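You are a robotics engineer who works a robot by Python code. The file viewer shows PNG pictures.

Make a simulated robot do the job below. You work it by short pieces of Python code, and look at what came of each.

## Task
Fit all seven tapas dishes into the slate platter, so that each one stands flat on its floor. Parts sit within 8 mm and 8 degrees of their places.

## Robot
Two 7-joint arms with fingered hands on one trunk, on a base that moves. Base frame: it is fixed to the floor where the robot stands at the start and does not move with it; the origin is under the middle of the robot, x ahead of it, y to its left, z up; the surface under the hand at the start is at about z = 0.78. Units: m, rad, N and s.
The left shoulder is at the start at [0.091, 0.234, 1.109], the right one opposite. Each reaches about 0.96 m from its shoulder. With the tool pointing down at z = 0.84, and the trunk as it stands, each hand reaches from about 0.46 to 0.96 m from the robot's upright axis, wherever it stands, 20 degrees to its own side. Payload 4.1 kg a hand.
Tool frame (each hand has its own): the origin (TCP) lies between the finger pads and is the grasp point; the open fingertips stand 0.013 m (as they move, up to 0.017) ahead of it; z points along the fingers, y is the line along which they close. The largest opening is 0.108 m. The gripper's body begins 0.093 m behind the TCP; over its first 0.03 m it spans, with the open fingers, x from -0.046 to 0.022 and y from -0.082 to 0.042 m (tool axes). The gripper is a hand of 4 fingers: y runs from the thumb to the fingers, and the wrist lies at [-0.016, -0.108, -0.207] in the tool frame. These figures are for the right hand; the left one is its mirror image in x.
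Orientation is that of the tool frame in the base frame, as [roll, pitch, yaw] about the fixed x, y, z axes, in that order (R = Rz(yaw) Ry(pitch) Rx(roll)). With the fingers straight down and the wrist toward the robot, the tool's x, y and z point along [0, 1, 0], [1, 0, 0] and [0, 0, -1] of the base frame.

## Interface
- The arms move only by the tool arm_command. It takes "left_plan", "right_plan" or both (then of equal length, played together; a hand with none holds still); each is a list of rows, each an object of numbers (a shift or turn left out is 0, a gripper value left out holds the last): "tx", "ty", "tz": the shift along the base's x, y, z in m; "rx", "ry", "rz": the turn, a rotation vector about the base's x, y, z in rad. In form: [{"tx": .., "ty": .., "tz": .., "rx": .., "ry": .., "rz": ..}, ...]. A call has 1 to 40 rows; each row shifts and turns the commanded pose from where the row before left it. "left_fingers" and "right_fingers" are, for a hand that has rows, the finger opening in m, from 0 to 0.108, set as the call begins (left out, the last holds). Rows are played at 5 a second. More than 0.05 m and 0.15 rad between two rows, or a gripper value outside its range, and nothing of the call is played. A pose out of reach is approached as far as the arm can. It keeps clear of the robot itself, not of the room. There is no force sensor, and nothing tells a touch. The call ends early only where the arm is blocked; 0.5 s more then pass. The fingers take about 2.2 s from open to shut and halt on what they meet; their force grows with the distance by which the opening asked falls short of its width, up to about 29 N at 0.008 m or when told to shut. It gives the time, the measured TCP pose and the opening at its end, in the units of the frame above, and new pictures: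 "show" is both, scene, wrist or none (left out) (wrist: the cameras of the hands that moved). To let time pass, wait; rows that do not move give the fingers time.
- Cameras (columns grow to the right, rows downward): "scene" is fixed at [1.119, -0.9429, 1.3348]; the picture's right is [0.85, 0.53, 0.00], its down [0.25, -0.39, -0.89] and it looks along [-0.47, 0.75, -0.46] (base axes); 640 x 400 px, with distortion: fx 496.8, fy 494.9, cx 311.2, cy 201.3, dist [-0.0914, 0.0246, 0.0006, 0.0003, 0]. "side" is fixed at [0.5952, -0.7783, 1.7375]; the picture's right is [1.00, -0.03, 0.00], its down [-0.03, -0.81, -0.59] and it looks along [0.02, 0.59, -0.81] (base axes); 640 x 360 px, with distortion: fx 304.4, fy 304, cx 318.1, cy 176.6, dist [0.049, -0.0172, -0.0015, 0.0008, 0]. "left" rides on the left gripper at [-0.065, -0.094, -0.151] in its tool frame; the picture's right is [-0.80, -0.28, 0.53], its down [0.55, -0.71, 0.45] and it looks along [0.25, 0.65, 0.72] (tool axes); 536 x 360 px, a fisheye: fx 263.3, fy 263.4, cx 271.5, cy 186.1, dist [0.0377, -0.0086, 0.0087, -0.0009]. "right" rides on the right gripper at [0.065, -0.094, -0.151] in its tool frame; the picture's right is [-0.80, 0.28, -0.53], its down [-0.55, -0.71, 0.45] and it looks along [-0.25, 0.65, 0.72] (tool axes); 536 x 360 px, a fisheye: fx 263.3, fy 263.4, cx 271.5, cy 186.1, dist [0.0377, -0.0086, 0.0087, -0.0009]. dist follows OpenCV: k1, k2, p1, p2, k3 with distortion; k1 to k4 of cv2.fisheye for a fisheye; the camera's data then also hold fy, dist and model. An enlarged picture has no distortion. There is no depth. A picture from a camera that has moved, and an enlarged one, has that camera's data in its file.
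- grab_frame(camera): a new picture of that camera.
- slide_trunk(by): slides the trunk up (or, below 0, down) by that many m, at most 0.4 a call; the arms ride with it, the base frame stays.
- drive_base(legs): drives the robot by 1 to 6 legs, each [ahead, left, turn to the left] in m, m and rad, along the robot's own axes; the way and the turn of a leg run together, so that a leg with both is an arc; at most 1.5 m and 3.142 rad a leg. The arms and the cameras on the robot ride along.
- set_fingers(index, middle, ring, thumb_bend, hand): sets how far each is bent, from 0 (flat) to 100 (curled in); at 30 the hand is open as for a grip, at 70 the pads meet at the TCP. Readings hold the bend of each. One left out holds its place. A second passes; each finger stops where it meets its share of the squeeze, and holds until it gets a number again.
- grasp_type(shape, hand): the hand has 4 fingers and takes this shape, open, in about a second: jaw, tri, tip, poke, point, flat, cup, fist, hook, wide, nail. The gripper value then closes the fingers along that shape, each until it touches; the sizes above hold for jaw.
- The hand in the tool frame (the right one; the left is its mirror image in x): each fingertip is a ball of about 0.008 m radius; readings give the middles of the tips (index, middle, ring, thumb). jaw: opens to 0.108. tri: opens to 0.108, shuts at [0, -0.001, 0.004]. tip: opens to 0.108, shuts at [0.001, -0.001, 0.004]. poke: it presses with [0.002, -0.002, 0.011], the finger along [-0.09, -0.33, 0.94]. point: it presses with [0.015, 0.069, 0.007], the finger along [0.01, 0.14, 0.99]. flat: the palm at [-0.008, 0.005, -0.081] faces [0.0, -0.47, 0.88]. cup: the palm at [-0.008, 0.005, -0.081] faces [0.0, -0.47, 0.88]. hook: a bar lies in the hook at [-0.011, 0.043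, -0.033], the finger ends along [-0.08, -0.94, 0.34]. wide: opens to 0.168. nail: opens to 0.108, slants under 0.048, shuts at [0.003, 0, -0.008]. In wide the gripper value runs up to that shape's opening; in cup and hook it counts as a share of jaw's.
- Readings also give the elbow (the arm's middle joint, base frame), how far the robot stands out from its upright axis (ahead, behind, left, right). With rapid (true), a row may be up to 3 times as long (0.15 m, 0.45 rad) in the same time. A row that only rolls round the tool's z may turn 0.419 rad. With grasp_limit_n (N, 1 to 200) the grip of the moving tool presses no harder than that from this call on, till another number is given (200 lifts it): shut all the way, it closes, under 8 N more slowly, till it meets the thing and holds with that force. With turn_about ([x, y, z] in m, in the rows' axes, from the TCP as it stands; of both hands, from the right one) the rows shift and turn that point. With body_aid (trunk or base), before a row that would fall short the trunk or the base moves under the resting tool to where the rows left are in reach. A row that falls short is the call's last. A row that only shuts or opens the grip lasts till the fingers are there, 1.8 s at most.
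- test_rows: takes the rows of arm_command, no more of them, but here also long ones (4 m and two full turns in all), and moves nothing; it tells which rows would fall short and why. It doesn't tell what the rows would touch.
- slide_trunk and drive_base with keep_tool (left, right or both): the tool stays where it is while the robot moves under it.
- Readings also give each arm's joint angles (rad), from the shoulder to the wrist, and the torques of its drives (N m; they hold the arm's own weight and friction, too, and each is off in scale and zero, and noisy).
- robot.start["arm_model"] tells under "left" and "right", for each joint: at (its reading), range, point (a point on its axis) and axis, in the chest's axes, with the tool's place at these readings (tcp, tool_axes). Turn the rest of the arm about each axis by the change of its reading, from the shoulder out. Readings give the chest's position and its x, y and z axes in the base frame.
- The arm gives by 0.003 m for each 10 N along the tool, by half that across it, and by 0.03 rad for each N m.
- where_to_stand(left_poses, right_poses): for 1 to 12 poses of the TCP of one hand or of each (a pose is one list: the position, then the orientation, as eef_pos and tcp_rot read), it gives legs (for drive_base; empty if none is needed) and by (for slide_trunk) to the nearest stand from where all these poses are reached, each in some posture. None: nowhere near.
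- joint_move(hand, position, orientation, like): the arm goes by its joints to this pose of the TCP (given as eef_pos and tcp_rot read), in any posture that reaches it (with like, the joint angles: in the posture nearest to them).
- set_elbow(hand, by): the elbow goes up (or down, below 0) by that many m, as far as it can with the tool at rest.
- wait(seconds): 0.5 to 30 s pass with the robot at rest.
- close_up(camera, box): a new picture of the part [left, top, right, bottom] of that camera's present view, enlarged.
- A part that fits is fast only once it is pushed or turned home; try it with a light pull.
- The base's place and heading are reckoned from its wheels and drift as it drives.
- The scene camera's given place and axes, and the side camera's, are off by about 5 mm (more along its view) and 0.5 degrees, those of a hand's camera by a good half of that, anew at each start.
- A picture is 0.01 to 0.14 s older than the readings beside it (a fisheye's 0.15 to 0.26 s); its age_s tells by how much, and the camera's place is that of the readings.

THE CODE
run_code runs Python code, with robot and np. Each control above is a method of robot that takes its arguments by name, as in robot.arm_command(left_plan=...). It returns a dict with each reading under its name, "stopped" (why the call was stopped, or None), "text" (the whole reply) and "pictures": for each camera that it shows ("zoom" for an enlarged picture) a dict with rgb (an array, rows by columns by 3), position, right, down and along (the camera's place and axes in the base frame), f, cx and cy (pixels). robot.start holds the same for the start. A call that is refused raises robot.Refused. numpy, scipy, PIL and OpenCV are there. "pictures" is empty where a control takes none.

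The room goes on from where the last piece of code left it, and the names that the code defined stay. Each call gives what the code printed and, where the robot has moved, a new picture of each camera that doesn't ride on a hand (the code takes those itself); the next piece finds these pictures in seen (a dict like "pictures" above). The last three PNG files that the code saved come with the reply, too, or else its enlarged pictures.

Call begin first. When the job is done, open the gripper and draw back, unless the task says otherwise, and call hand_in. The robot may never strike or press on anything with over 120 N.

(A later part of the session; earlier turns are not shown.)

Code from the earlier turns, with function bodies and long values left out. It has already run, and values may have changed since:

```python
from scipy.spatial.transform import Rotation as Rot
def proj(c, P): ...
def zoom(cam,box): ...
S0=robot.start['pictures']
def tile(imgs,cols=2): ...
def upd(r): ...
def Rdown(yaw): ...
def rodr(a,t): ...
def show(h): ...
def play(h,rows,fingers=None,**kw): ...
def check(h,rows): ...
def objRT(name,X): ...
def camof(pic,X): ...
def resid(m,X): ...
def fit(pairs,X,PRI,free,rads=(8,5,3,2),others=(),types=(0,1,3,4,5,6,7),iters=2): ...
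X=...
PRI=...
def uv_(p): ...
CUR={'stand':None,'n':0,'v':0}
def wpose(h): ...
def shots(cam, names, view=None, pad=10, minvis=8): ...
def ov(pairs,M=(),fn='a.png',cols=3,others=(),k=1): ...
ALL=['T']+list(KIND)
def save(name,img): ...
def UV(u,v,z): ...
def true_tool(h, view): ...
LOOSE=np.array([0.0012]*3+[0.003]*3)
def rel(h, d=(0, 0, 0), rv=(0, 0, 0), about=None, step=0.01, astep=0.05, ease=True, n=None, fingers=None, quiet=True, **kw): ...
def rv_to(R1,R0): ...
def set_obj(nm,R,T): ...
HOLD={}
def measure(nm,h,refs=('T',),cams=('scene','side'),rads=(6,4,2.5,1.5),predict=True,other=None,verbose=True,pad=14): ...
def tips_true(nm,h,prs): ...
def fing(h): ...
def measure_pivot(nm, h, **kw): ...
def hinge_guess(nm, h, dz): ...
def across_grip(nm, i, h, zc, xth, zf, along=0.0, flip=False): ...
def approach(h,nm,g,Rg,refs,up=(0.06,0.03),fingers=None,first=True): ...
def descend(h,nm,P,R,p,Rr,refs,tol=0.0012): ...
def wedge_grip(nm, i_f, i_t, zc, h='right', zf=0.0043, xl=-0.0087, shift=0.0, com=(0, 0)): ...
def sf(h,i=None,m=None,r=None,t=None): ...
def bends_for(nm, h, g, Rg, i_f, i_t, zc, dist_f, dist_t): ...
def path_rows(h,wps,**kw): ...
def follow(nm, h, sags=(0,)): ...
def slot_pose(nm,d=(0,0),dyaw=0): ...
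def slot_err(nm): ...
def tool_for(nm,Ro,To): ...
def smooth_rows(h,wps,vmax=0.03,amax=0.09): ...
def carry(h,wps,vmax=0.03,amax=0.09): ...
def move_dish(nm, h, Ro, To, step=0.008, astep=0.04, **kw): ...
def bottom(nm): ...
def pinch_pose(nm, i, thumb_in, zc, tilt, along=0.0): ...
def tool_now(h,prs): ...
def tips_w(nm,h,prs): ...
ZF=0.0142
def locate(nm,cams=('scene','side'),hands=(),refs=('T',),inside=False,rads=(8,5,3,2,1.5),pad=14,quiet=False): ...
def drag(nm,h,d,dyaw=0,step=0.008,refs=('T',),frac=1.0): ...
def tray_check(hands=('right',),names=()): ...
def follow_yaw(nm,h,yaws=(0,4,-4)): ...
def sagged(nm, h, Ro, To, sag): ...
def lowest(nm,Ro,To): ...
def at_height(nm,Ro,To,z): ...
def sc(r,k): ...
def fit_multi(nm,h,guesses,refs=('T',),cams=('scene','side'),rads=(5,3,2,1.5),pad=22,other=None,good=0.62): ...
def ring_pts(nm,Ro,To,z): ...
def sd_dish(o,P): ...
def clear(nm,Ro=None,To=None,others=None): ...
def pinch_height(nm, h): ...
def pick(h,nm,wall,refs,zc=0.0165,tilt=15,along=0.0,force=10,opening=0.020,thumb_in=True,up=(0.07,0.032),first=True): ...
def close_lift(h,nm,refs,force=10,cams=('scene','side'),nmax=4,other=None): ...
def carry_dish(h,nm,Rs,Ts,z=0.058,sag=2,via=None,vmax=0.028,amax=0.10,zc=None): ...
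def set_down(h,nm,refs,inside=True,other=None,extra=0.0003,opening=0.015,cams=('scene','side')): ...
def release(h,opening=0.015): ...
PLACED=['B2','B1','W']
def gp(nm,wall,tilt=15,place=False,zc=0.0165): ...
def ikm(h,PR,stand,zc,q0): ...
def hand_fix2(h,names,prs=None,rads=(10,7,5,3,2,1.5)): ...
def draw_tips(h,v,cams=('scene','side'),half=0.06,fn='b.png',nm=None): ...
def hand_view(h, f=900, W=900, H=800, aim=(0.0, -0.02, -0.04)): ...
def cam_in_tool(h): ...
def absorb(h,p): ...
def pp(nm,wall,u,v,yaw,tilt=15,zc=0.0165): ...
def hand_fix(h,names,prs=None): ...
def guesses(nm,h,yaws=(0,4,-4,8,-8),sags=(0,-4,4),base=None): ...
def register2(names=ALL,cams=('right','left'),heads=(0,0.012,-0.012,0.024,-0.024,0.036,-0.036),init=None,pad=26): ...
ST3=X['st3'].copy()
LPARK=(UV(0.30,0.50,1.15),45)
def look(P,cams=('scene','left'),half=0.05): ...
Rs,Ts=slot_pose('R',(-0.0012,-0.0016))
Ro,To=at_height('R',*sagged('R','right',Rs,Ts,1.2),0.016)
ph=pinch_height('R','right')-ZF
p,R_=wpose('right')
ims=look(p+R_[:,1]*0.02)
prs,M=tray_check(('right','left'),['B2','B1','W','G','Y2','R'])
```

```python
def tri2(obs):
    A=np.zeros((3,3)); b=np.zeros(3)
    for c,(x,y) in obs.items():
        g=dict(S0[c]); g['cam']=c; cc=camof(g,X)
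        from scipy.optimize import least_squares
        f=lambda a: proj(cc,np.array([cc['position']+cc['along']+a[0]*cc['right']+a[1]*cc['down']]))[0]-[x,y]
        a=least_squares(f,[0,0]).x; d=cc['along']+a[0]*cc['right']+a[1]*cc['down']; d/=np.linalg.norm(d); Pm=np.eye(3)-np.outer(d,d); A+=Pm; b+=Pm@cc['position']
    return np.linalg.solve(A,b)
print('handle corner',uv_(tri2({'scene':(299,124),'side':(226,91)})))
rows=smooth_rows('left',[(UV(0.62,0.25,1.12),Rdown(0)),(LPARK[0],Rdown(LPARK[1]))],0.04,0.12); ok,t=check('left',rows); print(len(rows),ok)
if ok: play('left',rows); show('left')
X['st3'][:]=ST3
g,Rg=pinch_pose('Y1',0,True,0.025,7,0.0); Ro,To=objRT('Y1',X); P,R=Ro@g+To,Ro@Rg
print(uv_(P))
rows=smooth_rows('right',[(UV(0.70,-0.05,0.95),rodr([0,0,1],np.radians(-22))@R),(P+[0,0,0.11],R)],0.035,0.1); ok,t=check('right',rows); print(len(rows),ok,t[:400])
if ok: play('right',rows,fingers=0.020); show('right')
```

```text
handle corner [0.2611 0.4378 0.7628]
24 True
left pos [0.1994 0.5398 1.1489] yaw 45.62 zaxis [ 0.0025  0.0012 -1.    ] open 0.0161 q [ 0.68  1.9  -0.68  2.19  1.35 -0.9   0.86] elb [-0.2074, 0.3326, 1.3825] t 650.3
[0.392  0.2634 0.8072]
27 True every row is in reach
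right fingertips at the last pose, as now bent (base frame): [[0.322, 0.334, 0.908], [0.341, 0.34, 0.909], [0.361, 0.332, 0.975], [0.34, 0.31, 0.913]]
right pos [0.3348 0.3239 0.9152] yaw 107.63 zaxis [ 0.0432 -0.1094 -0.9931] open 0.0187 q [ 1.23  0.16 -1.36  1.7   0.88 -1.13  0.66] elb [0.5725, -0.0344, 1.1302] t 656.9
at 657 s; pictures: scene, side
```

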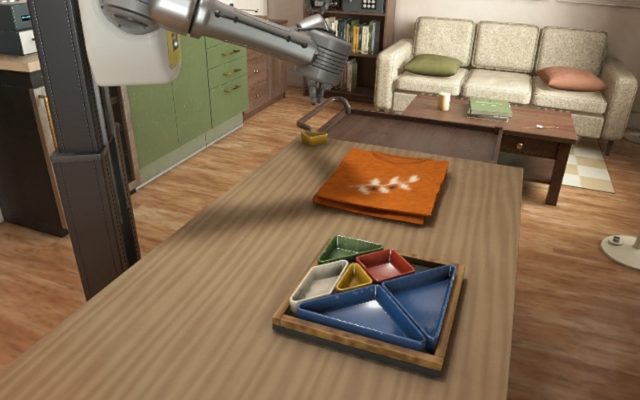

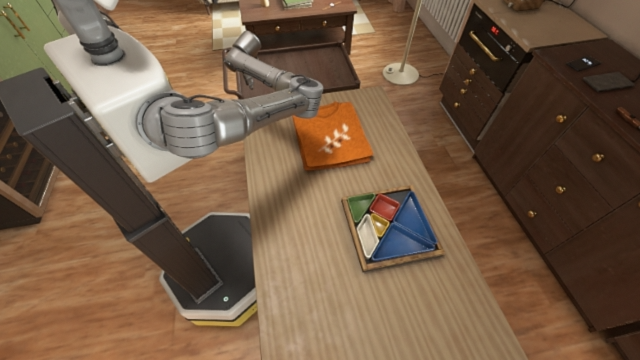

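```python
old=X['Y1'].copy()
prs,M=locate('Y1',hands=['right'],refs=()); print((X['Y1']-old)*1000)
out=pick('right','Y1',0,(),zc=0.0245,tilt=7,along=0.0,up=(0.065,0.03))
prs,M=out
ov(prs,M,cols=2); draw_tips('right',prs[0][0]['view'],cams=('scene',),half=0.04); fing('right')
```

```text
Y1 z 0.3 [('scene', 'Y1', '91/100', 0.13), ('right', 'Y1', '50/70', 0.28)] slot (array([0.3954, 0.2427]), np.float64(-173.08522428272653))
[ 1.6262 -2.7569  0.9512  0.      0.     -7.5297]
right pos [0.3366 0.3221 0.8718] yaw 107.85 zaxis [ 0.0384 -0.1192 -0.9921] open 0.0187 q [ 1.17  0.14 -1.4   1.63  0.84 -1.08  0.63] elb [0.5649, -0.0396, 1.1035] t 658.0
  hand fix mm [1.6127 4.4999 3.8351] deg [ 0.3776 -0.1448 -0.0131] [('Y1', 36, 54, 0.21)]
  hand fix mm [0.1917 1.8457 2.1891] deg [ 0.1495 -0.0315  0.0067] [('Y1', 24, 43, 0.11)]
  left to go [  3.31     2.5845 -28.0158] [ 0.1165 -0.0693 -0.2162]
  hand fix mm [ 0.2064 -0.487  -0.7474] deg [-0.023  -0.0075 -0.009 ] [('Y1', 37, 41, 0.11)]
  off [ 1.192  -2.6366 -1.4246] [-0.4537  0.0455 -0.2577]
  hand fix mm [ 1.5447 -1.6089  1.3605] deg [-0.0401 -0.0834 -0.0691] [('Y1', 27, 41, 0.35)]
  off [ 1.1437 -2.3424 -0.4131] [ 0.1611 -0.1389  0.0826]
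  tips [[9.9, -32.4, 20.6], [-9.5, -32.7, 21.5], [-27.3, -14.7, 88.6], [-1.0, 3.9, 27.8]]
right pos [0.3355 0.3215 0.8056] yaw 107.66 zaxis [ 0.0394 -0.1137 -0.9927] open 0.0187 q [ 1.09  0.1  -1.48  1.51  0.76 -0.96  0.61] elb [0.547, -0.0483, 1.0723] t 661.8
  open 0.0187 d_idx 37.0 d_mid 37.1 [[0.0103, 0.018, 0.0054], [-0.0091, 0.0181, 0.0045], [-0.0006, -0.019, 0.0026]] [62.0, 63.0, 95.0, 63.0]
at 662 s; pictures: scene, side, a.png, b.png
```

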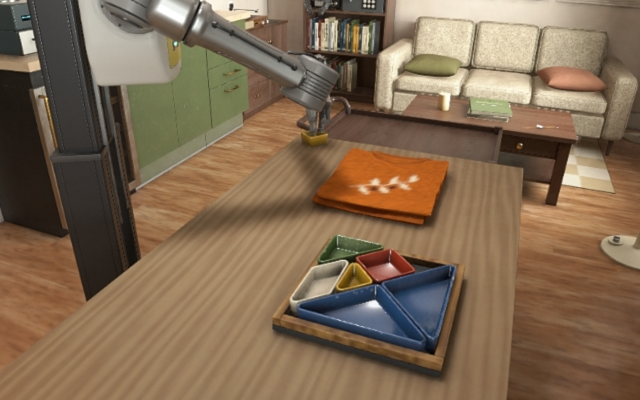

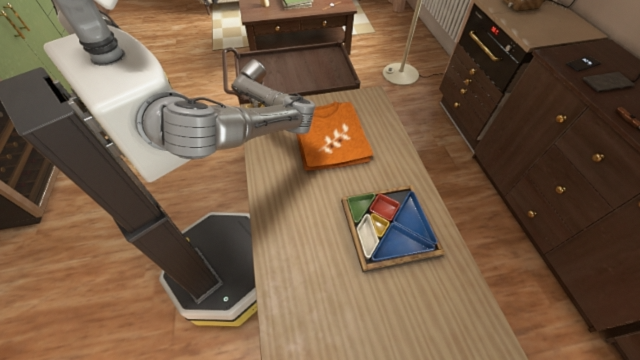

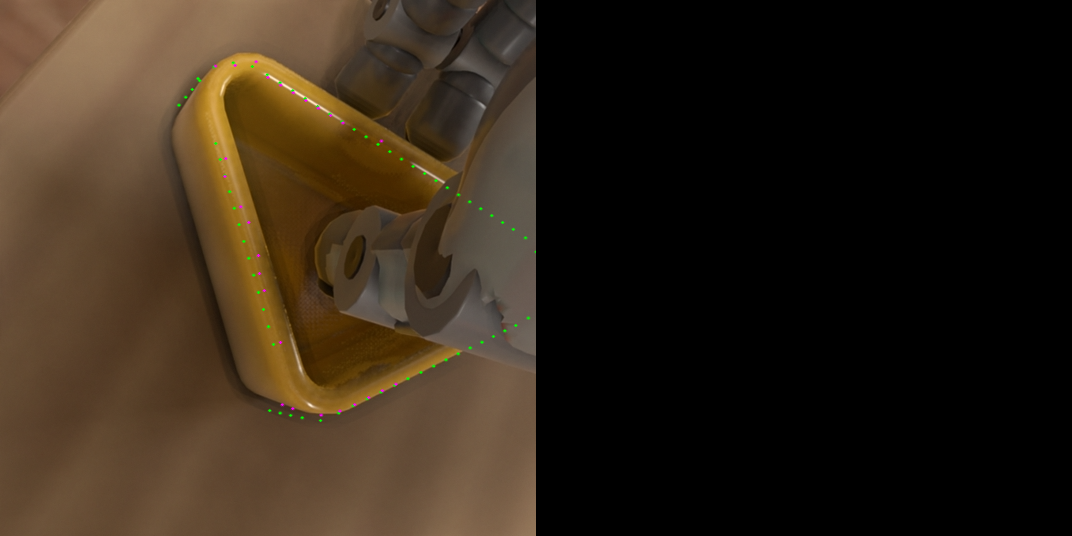

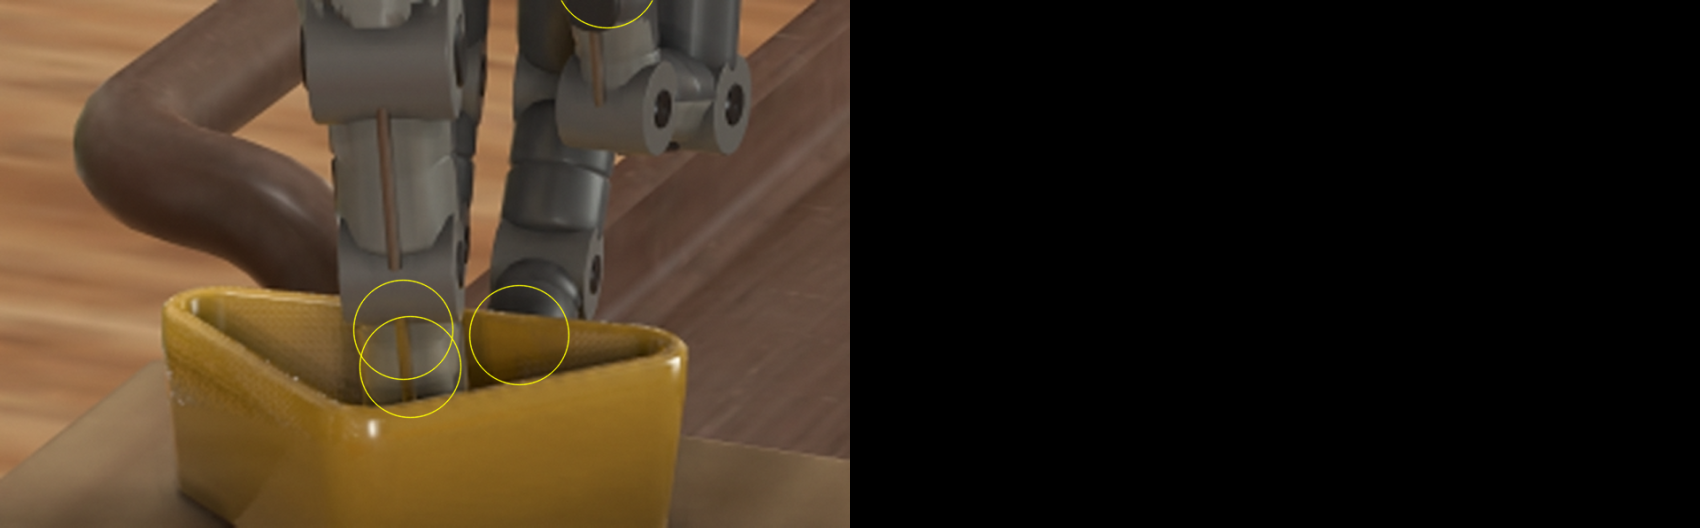

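```python
X['Y1'][:]=old
def hand_fix3(h,names,n=14,sig=0.002,seed=0,prs=None):
    prs=prs or shots(h,names,pad=22); v=prs[0][0]['view']; PRI[v]=(np.zeros(6),LOOSE*[2,2,2,1,1,1]); rng=np.random.default_rng(seed); res=[]
    for k in range(n):
        X[v][:]=0
        if k: X[v][:3]=rng.normal(0,sig,3)
        fit(prs,X,PRI,[v],rads=(3,2),others=ALL); M,sd=fit(prs,X,PRI,[v],rads=(1.5,1.0),others=ALL,types=range(8))
        s=sum((np.abs(resid(m,X)/m['ppm'])<0.3).sum() for m in M); res.append((s,X[v].copy(),M,sum(m['nvis'] for m in M)))
    res.sort(key=lambda r:-r[0]); p0,R0=wpose(h)
    for s,x,M,tot in res[:5]:
        X[v][:]=x; print('   ',s,tot,(true_tool(h,v)[0]-p0)*1000)
    X[v][:]=res[0][1]; p,R=true_tool(h,v); return p,R,prs,res[0][2]
p,Rr,prs,M=hand_fix3('right',['Y1'])
print(tips_true('Y1','right',prs).tolist())
g,Rg=pinch_pose('Y1',0,True,0.025,7,0.0); Ro,To=objRT('Y1',X); P,R=Ro@g+To,Ro@Rg
print('off',uv_(p-P)*1000,np.degrees(rv_to(Rr,R)))
ov(prs,M,cols=2); draw_tips('right',prs[0][0]['view'],cams=('scene',),half=0.04)
```

```text
30 40 [-0.739  -1.6036 -2.3764]
    30 40 [-0.7356 -1.5697 -2.4157]
    20 40 [-0.6732 -0.2552  1.1611]
    20 40 [-0.563  -0.1885  0.8043]
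    20 39 [-1.4242 -0.7518  3.1773]
[[11.1, -30.1, 17.8], [-8.3, -30.2, 18.7], [-26.1, -12.1, 85.8], [0.4, 6.4, 25.0]]
off [-0.2685 -5.1164 -2.9988] [ 0.1717 -0.0418 -0.2777]
at 662 s; pictures: a.png, b.png
```

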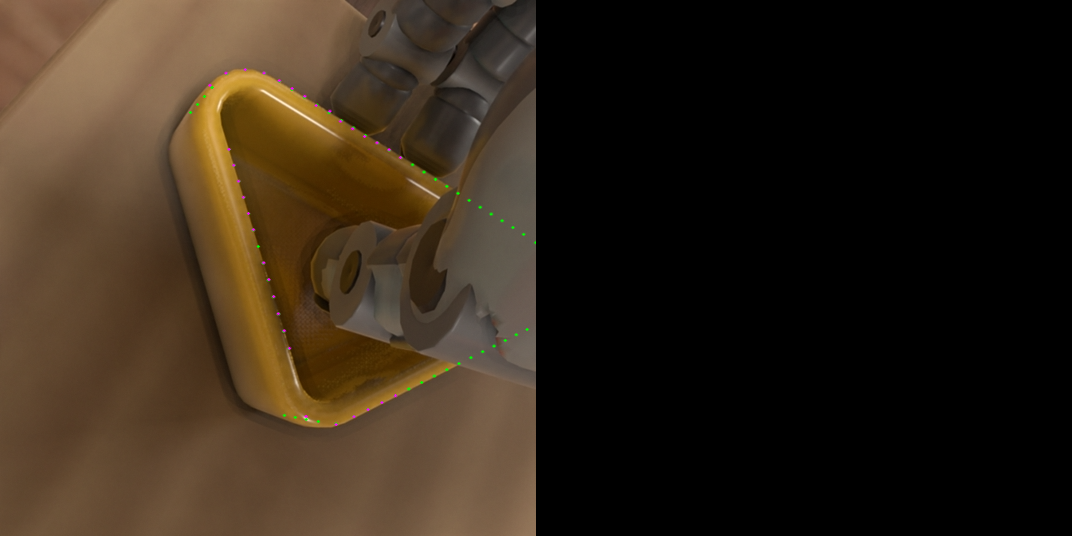

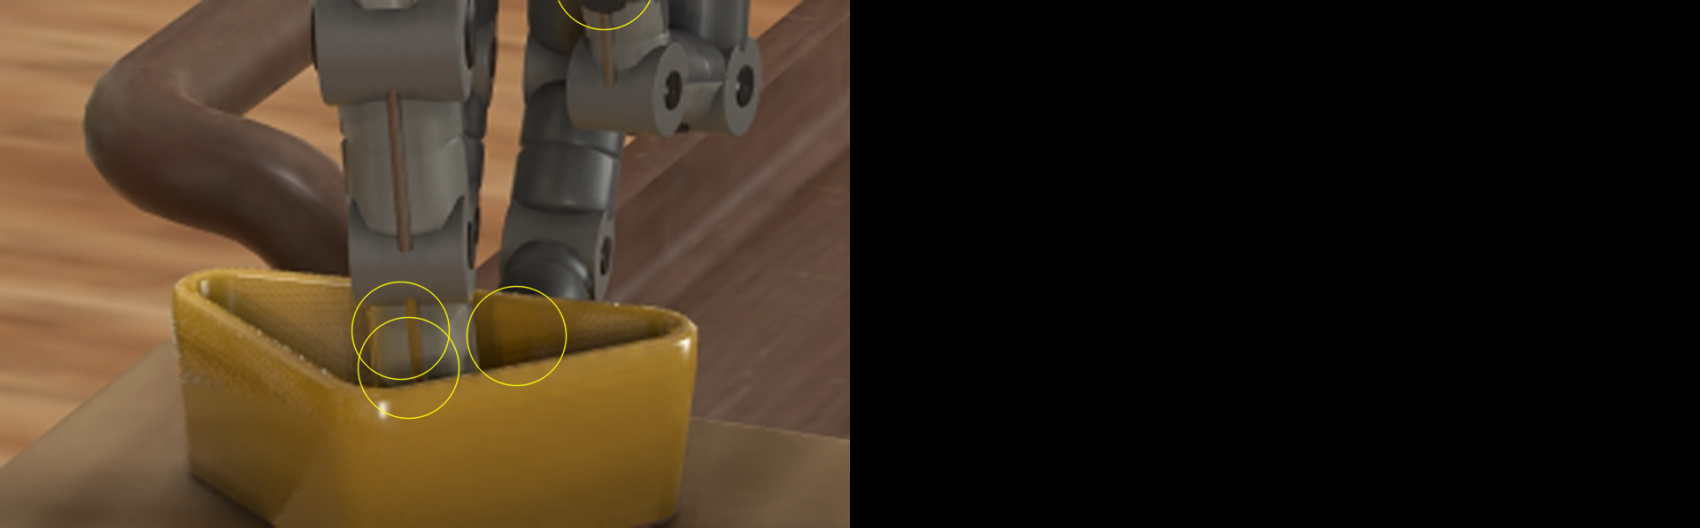

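```python
absorb('right',p)
rel('right',P-p+[0,0,-0.0003],step=0.003); show('right')
p,Rr,prs,M=hand_fix3('right',['Y1'],n=10,sig=0.0015)
print(tips_true('Y1','right',prs).tolist())
print('off',uv_(p-P)*1000,np.degrees(rv_to(Rr,R)),'by reading',uv_(wpose('right')[0]-P)*1000)
ov(prs,M,cols=2); draw_tips('right',prs[0][0]['view'],cams=('scene',),half=0.04)
```

```text
absorbed [-0.739  -1.6036 -2.3764] rest [0. 0. 0.]
right pos [0.3351 0.3283 0.807 ] yaw 107.66 zaxis [ 0.0394 -0.1137 -0.9927] open 0.0187 q [ 1.1   0.09 -1.47  1.49  0.78 -0.96  0.6 ] elb [0.5449, -0.0427, 1.0748] t 662.8
    35 42 [ 0.2121  2.0839 -0.4912]
    34 42 [ 0.2168  2.0996 -0.5538]
    34 42 [ 0.2193  2.0873 -0.5206]
    33 43 [ 0.2338  2.0972 -0.5471]
    33 42 [ 0.2165  2.0692 -0.4904]
[[8.6, -38.6, 18.8], [-10.8, -38.7, 19.7], [-28.6, -20.5, 86.7], [-2.1, -2.1, 25.9]]
off [ 1.1633  3.6544 -2.0819] [ 0.228  -0.0596 -0.2704] by reading [ 0.5927  1.639  -1.5907]
at 663 s; pictures: scene, side, a.png, b.png
```

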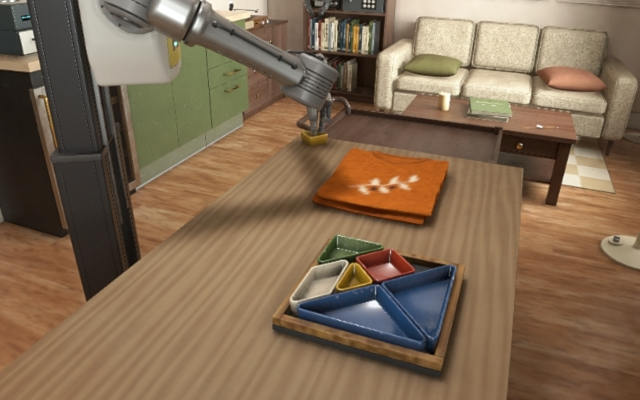

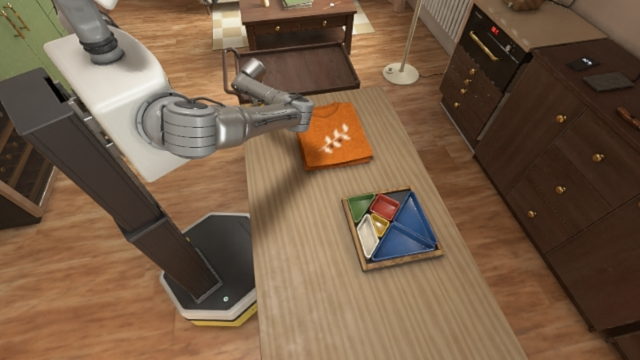

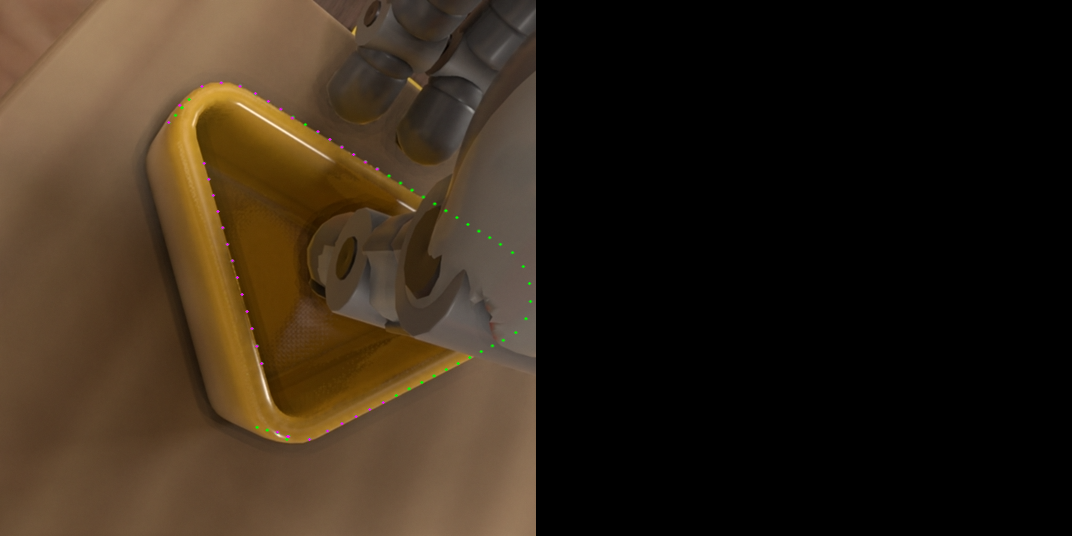

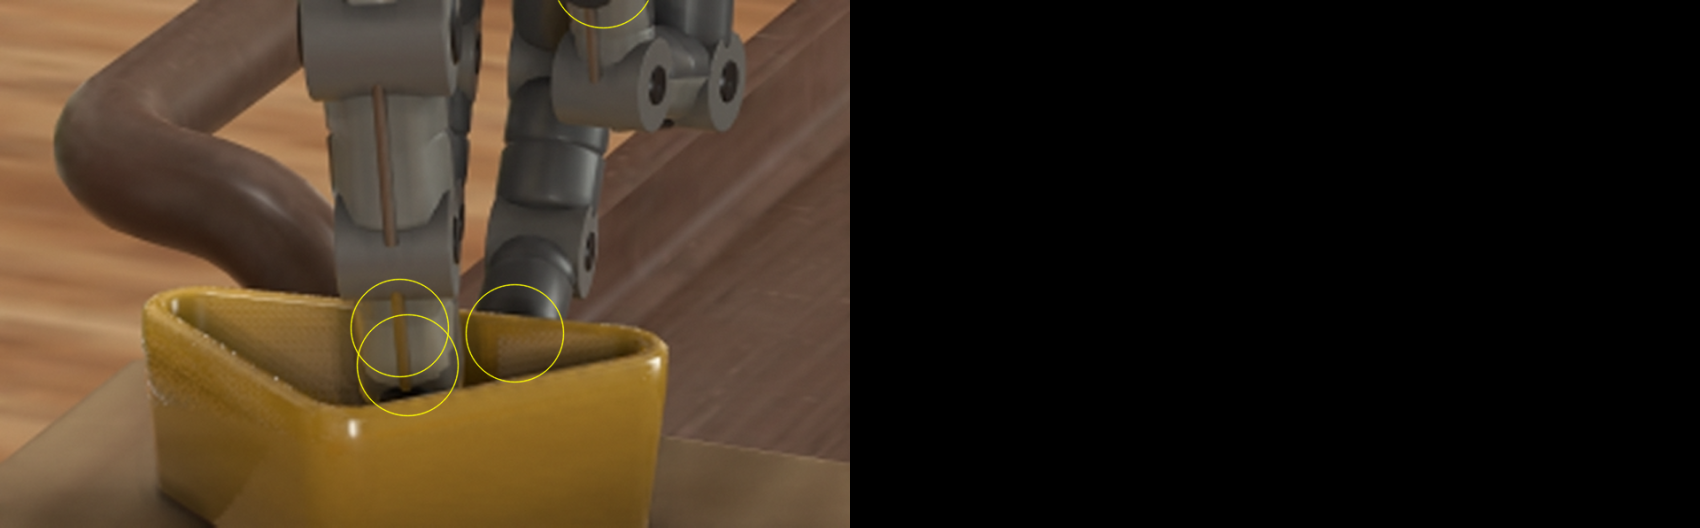

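```python
rel('right',UV(-0.0005,-0.0023,0.0018),step=0.002); show('right')
p,Rr,prs,M=hand_fix3('right',['Y1'],n=10,sig=0.0015)
print(tips_true('Y1','right',prs).tolist())
print('off',uv_(p-P)*1000,np.degrees(rv_to(Rr,R)),'by reading',uv_(wpose('right')[0]-P)*1000)
ov(prs,M,cols=2); draw_tips('right',prs[0][0]['view'],cams=('scene',),half=0.04)
```

```text
right pos [0.3361 0.3264 0.8094] yaw 107.66 zaxis [ 0.0394 -0.1137 -0.9927] open 0.0187 q [ 1.1   0.1  -1.47  1.5   0.77 -0.97  0.6 ] elb [0.5451, -0.0444, 1.0772] t 663.7
    31 43 [-0.9438  1.4967  4.7758]
    30 42 [-1.2557  3.3767  0.6861]
    19 42 [-0.2866  0.4146 -0.1385]
    19 42 [-0.33    0.3696  0.0413]
    18 42 [-0.255   0.398  -0.1262]
[[9.5, -36.3, 26.4], [-9.9, -36.4, 27.4], [-27.7, -18.2, 94.4], [-1.2, 0.2, 33.6]]
off [0.5589 1.2219 5.5816] [ 0.2546 -0.0544 -0.2777] by reading [ 1.2285 -0.4159  0.8057]
at 664 s; pictures: scene, side, a.png, b.png
```

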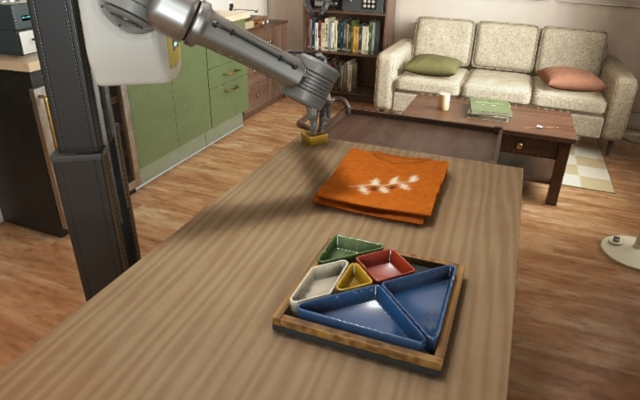

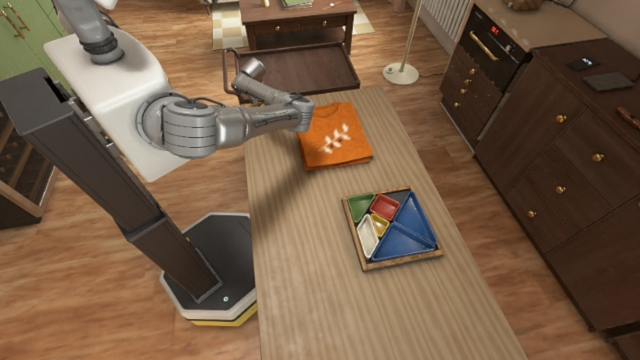

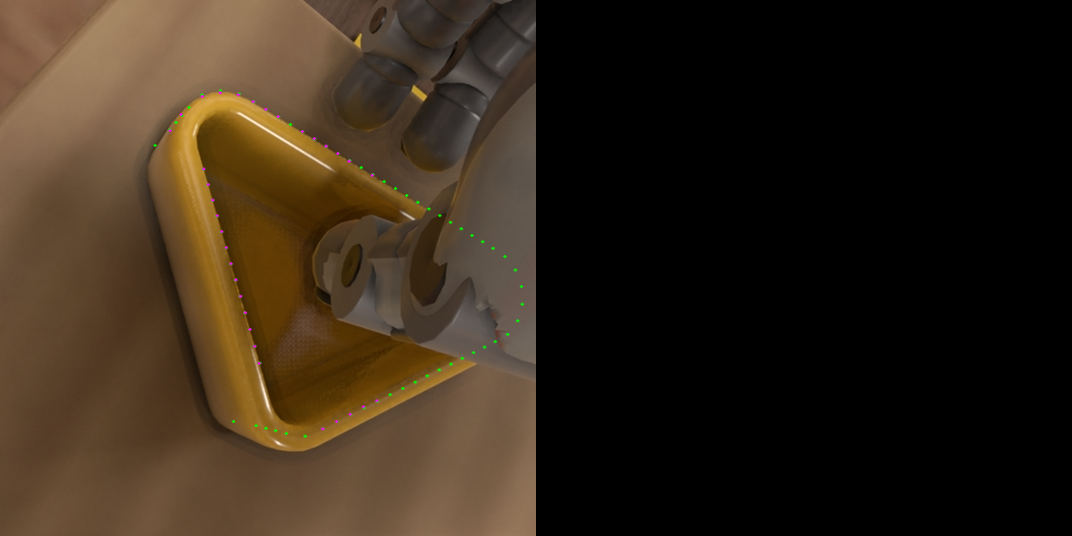

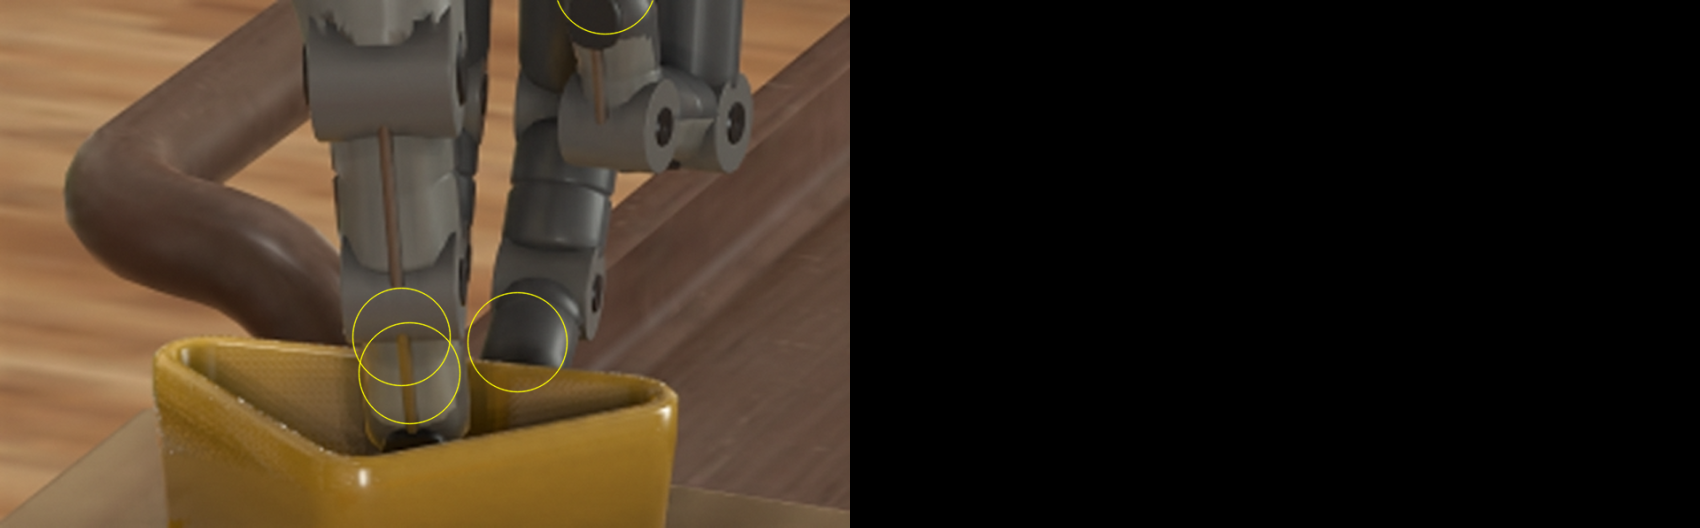

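```python
rel('right',UV(0,-0.0015,0),step=0.002); show('right')
absorb('right',P+UV(0.0006,0.001,0.0))
play('right',[{}]*2,fingers=0.0,grasp_limit_n=9); upd(robot.wait(seconds=1.2)); fing('right')
base=objRT('Y1',X)
prs,M=fit_multi('Y1','right',guesses('Y1','right',yaws=(0,2,-2),sags=(0,-2,2),base=base),refs=(),good=0.7,rads=(4,3,2,1.5))
ov(prs,M,cols=3); draw_tips('right',prs[0][0]['view'],cams=('scene',),half=0.04)
```

```text
right pos [0.3358 0.3238 0.8106] yaw 107.66 zaxis [ 0.0394 -0.1137 -0.9927] open 0.0187 q [ 1.1   0.1  -1.47  1.51  0.77 -0.97  0.61] elb [0.5497, -0.0469, 1.0738] t 664.2
  absorbed [-0.5387  3.8832 -2.0033] rest [0. 0. 0.]
  open 0.0 d_idx 14.9 d_mid 15.3 [[0.0106, 0.0063, 0.006], [-0.0092, 0.0067, 0.0035], [0.0008, -0.0086, 0.0036]] [69.0, 70.0, 100.0, 70.0]
  t=666.9 fit 99/129 tilt about dish x,y (deg) [2.14 0.48]; bottom height mm -1.9..0.2 tips [[8.3, -24.9, 24.1], [-11.5, -24.5, 26.4], [-0.7, -9.8, 27.6]] sd [ 0.7  1.1  0.5  7.3  6.6 11.1]
at 667 s; pictures: scene, side, a.png, b.png
```

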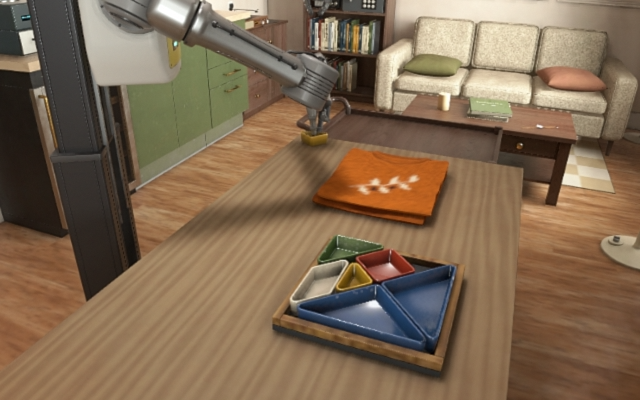

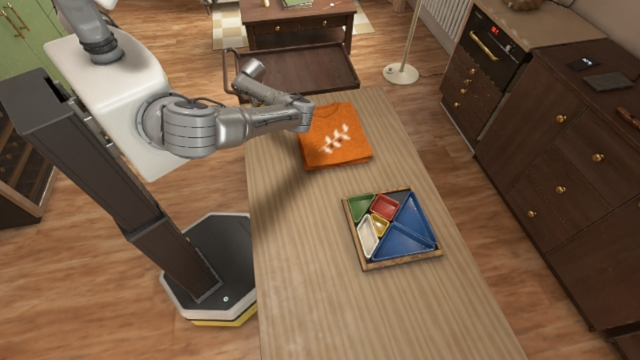

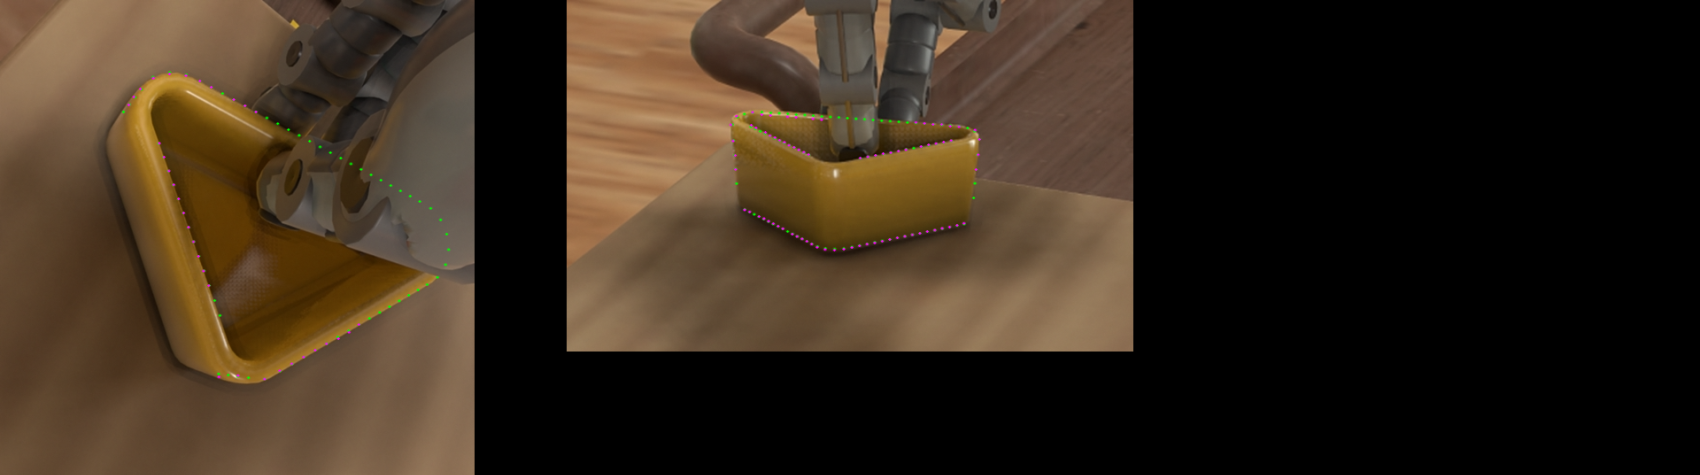

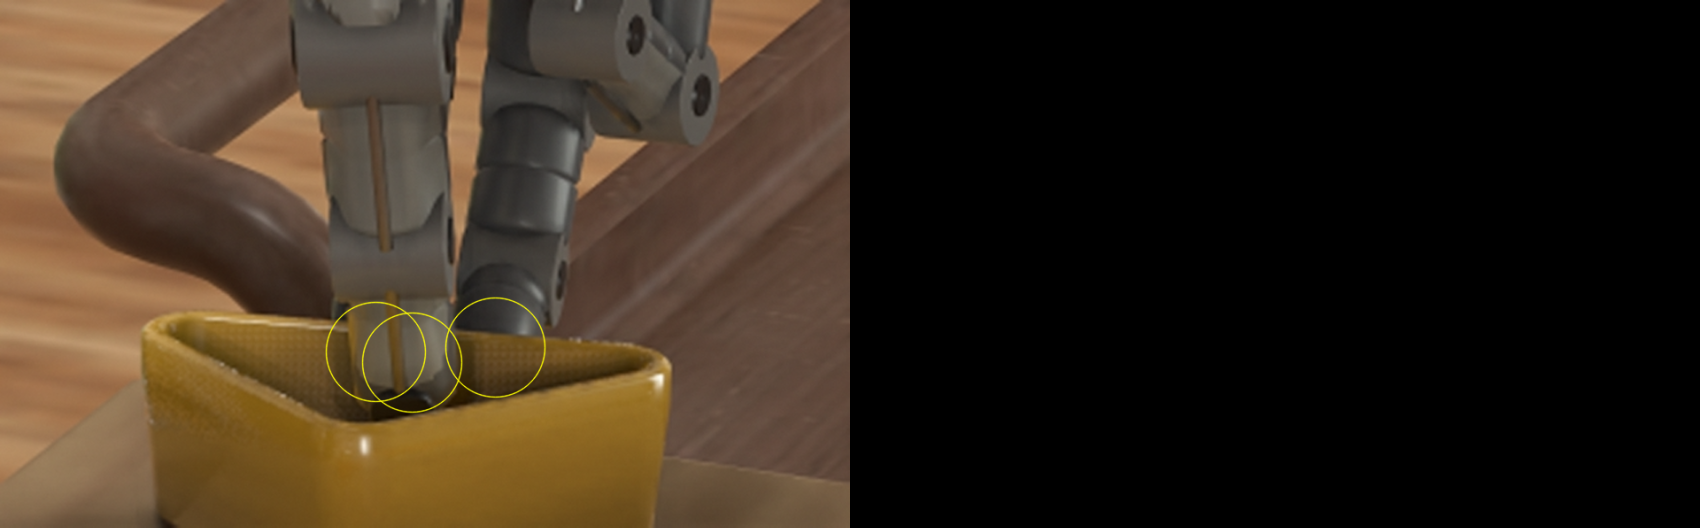

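```python
rel('right',[0,0,0.007],step=0.0035,ease=False); upd(robot.wait(seconds=0.5))
prs,M=fit_multi('Y1','right',guesses('Y1','right',yaws=(0,2,-2),sags=(0,3,-3)),refs=(),good=0.7,rads=(4,3,2,1.5)); fing('right')
H0=HOLD['Y1']; im0=CUR['g_right']['rgb']; z0=zoom('right',[150,120,330,300])['rgb']
if CUR['q']>0.5 and bottom('Y1')[0]>0.001:
    rel('right',UV(0.0,-0.04,0.002),step=0.02); rel('right',UV(0.03,0.0,0),step=0.015); upd(robot.wait(seconds=1.5))
    prs,M=fit_multi('Y1','right',guesses('Y1','right',yaws=(0,2,-2),sags=(0,3,-3)),refs=(),good=0.7,rads=(4,3,2,1.5)); fing('right')
    a,b=HOLD['Y1']; print('change in hand',np.degrees(Rot.from_matrix(a@H0[0].T).as_rotvec()),(b-H0[1])*1000)
z1=zoom('right',[150,120,330,300])['rgb']
ov(prs,M,cols=3); save('b.png',np.hstack([z0,z1]))
```

```text
t=668.2 fit 93/130 tilt about dish x,y (deg) [ 2.6  -0.04]; bottom height mm 4.7..7.0 tips [[8.5, -24.8, 23.0], [-10.7, -24.8, 24.7], [-0.7, -7.5, 25.9]] sd [ 0.7  1.1  0.5  7.2  5.9 11.2]
  open 0.0 d_idx 16.7 d_mid 18.0 [[0.0106, 0.0063, 0.006], [-0.0085, 0.0076, 0.0041], [0.0002, -0.0104, 0.0043]] [70.0, 70.0, 100.0, 70.0]
  t=672.2 fit 96/131 tilt about dish x,y (deg) [ 1.76 -0.85]; bottom height mm 7.6..9.6 tips [[6.7, -24.5, 24.9], [-11.7, -25.3, 24.8], [-1.5, -8.1, 26.1]] sd [ 0.7  1.1  0.5  7.4  7.2 10.9]
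  open 0.0 d_idx 15.7 d_mid 18.0 [[0.0098, 0.0053, 0.004], [-0.0085, 0.0076, 0.0041], [0.0002, -0.0104, 0.0043]] [70.0, 70.0, 100.0, 70.0]
change in hand [-0.7189  0.6983 -0.5543] [ 0.7095 -0.3454 -0.0768]
at 672 s; pictures: scene, side, a.png, b.png
```

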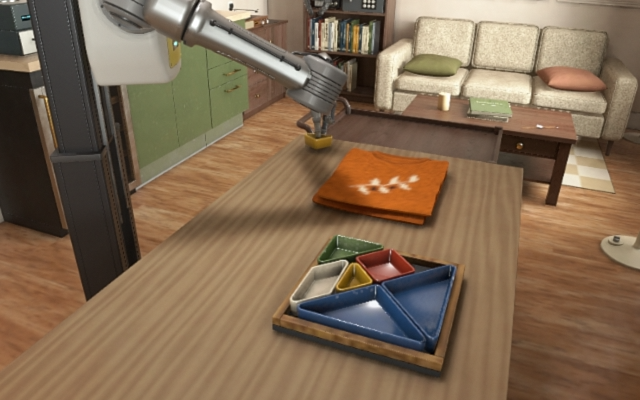

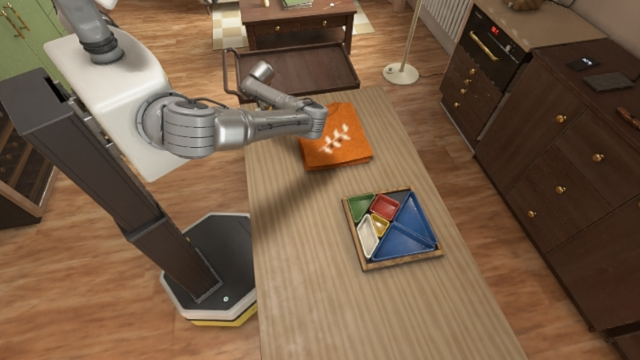

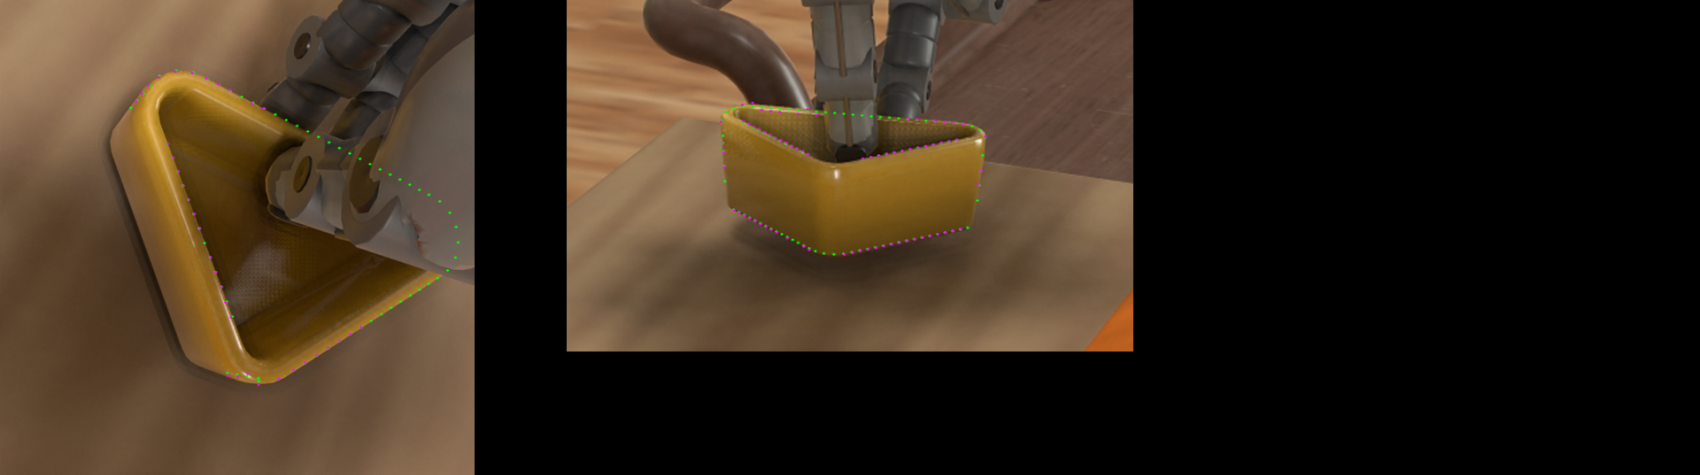

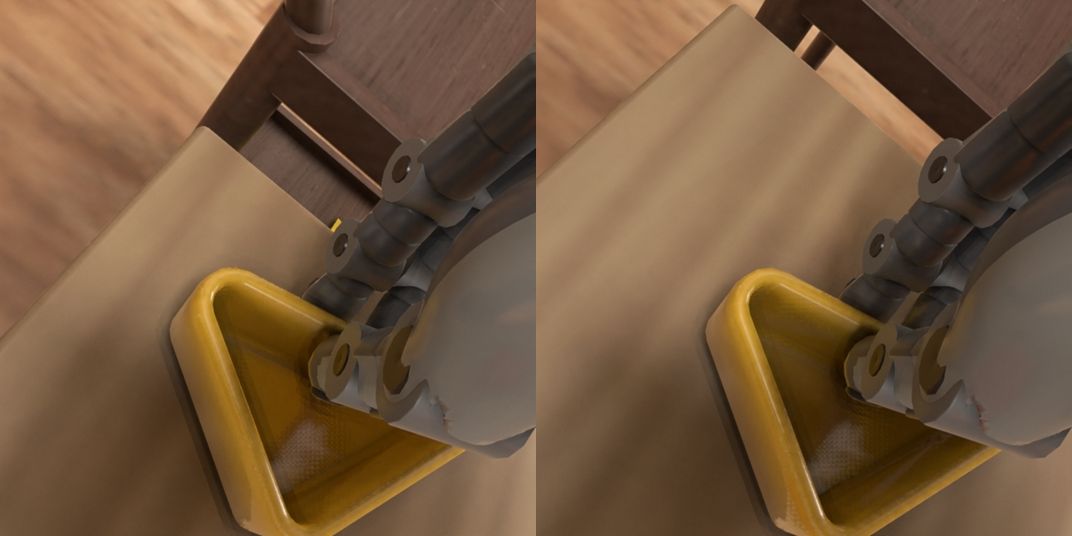

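```python
Rs,Ts=slot_pose('Y1',(-0.0005,-0.0012))
ok=carry_dish('right','Y1',Rs,Ts,z=0.062,sag=0,vmax=0.025,via=[(UV(0.72,-0.03,0),-3)],zc=0.062)
print(ok)
if ok:
    X['st3'][:]=ST3
    rows=smooth_rows('left',[(UV(0.62,0.28,1.10),Rdown(0)),(UV(0.80,0.02,0.96),Rdown(-52))],0.04,0.12); ok2,t=check('left',rows); print(len(rows),ok2,t[:300])
    if ok2: play('left',rows); show('left')
    p,Rr,prs,M=hand_fix2('right',['T','B1','B2','W','G','Y2','R']); absorb('right',p)
    prs,M=fit_multi('Y1','right',guesses('Y1','right',yaws=(0,3,-3),sags=(0,3,-3),base=at_height('Y1',Rs,Ts,0.062)),refs=('G','R','W'),good=0.66,other='left')
    print(slot_err('Y1'),clear('Y1')); fing('right')
    ov(prs,M,cols=4); save('b.png',np.hstack([CUR['g_left']['rgb'],CUR['g_right']['rgb']]))
```

```text
right pos [ 0.8976 -0.1723  0.8734] yaw 95.54 zaxis [ 0.0196 -0.088  -0.9959] open 0.0 q [ 0.83  1.4  -1.16  1.52  2.02 -0.78 -0.92] elb [0.6844, -0.4677, 1.24] t 681.3
True
23 False left hand would fall short: row 23 (row 23: the arm is stretched; short by 0.01 m and 0.035 rad; the last pose is in reach with the trunk moved by -0.1 m; with body_aid the robot looks for a place from which the rows are in reach)
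left fingertips at the last pose, as now bent (base frame): [[0.783, 
  hand fix mm [0.0331 2.4617 0.5691] deg [ 0.1648 -0.1812  0.179 ] [('B2', 43, 53, 0.35), ('W', 36, 43, 0.15), ('G', 70, 86, 0.1), ('Y2', 45, 67, 0.48), ('R', 68, 76, 0.21)]
  absorbed [0.0331 2.4617 0.5691] rest [0. 0. 0.]
  t=681.3 fit 105/128 tilt about dish x,y (deg) [-0.16  0.13]; bottom height mm 64.0..64.3 tips [[8.0, -25.5, 24.0], [-12.8, -25.1, 24.3], [-0.5, -8.7, 25.9]] sd [0.2 0.4 0.2 7.5 6.2 8.7]
[ 3.5958 -2.9677 50.4985  1.6033] {'B2': (1.9, 0.0), 'B1': (91.6, 89.4), 'W': (110.2, 107.4), 'G': (44.3, 39.7), 'Y2': (92.8, 90.7), 'R': (8.0, 6.0), 'far': (19.2, 17.2), 'left': (6.1, 5.2)}
  open 0.0 d_idx 15.8 d_mid 17.7 [[0.0105, 0.0054, 0.0047], [-0.0102, 0.0073, 0.0043], [0.0002, -0.0104, 0.0043]] [70.0, 70.0, 100.0, 70.0]
at 681 s; pictures: scene, side, a.png, b.png
```

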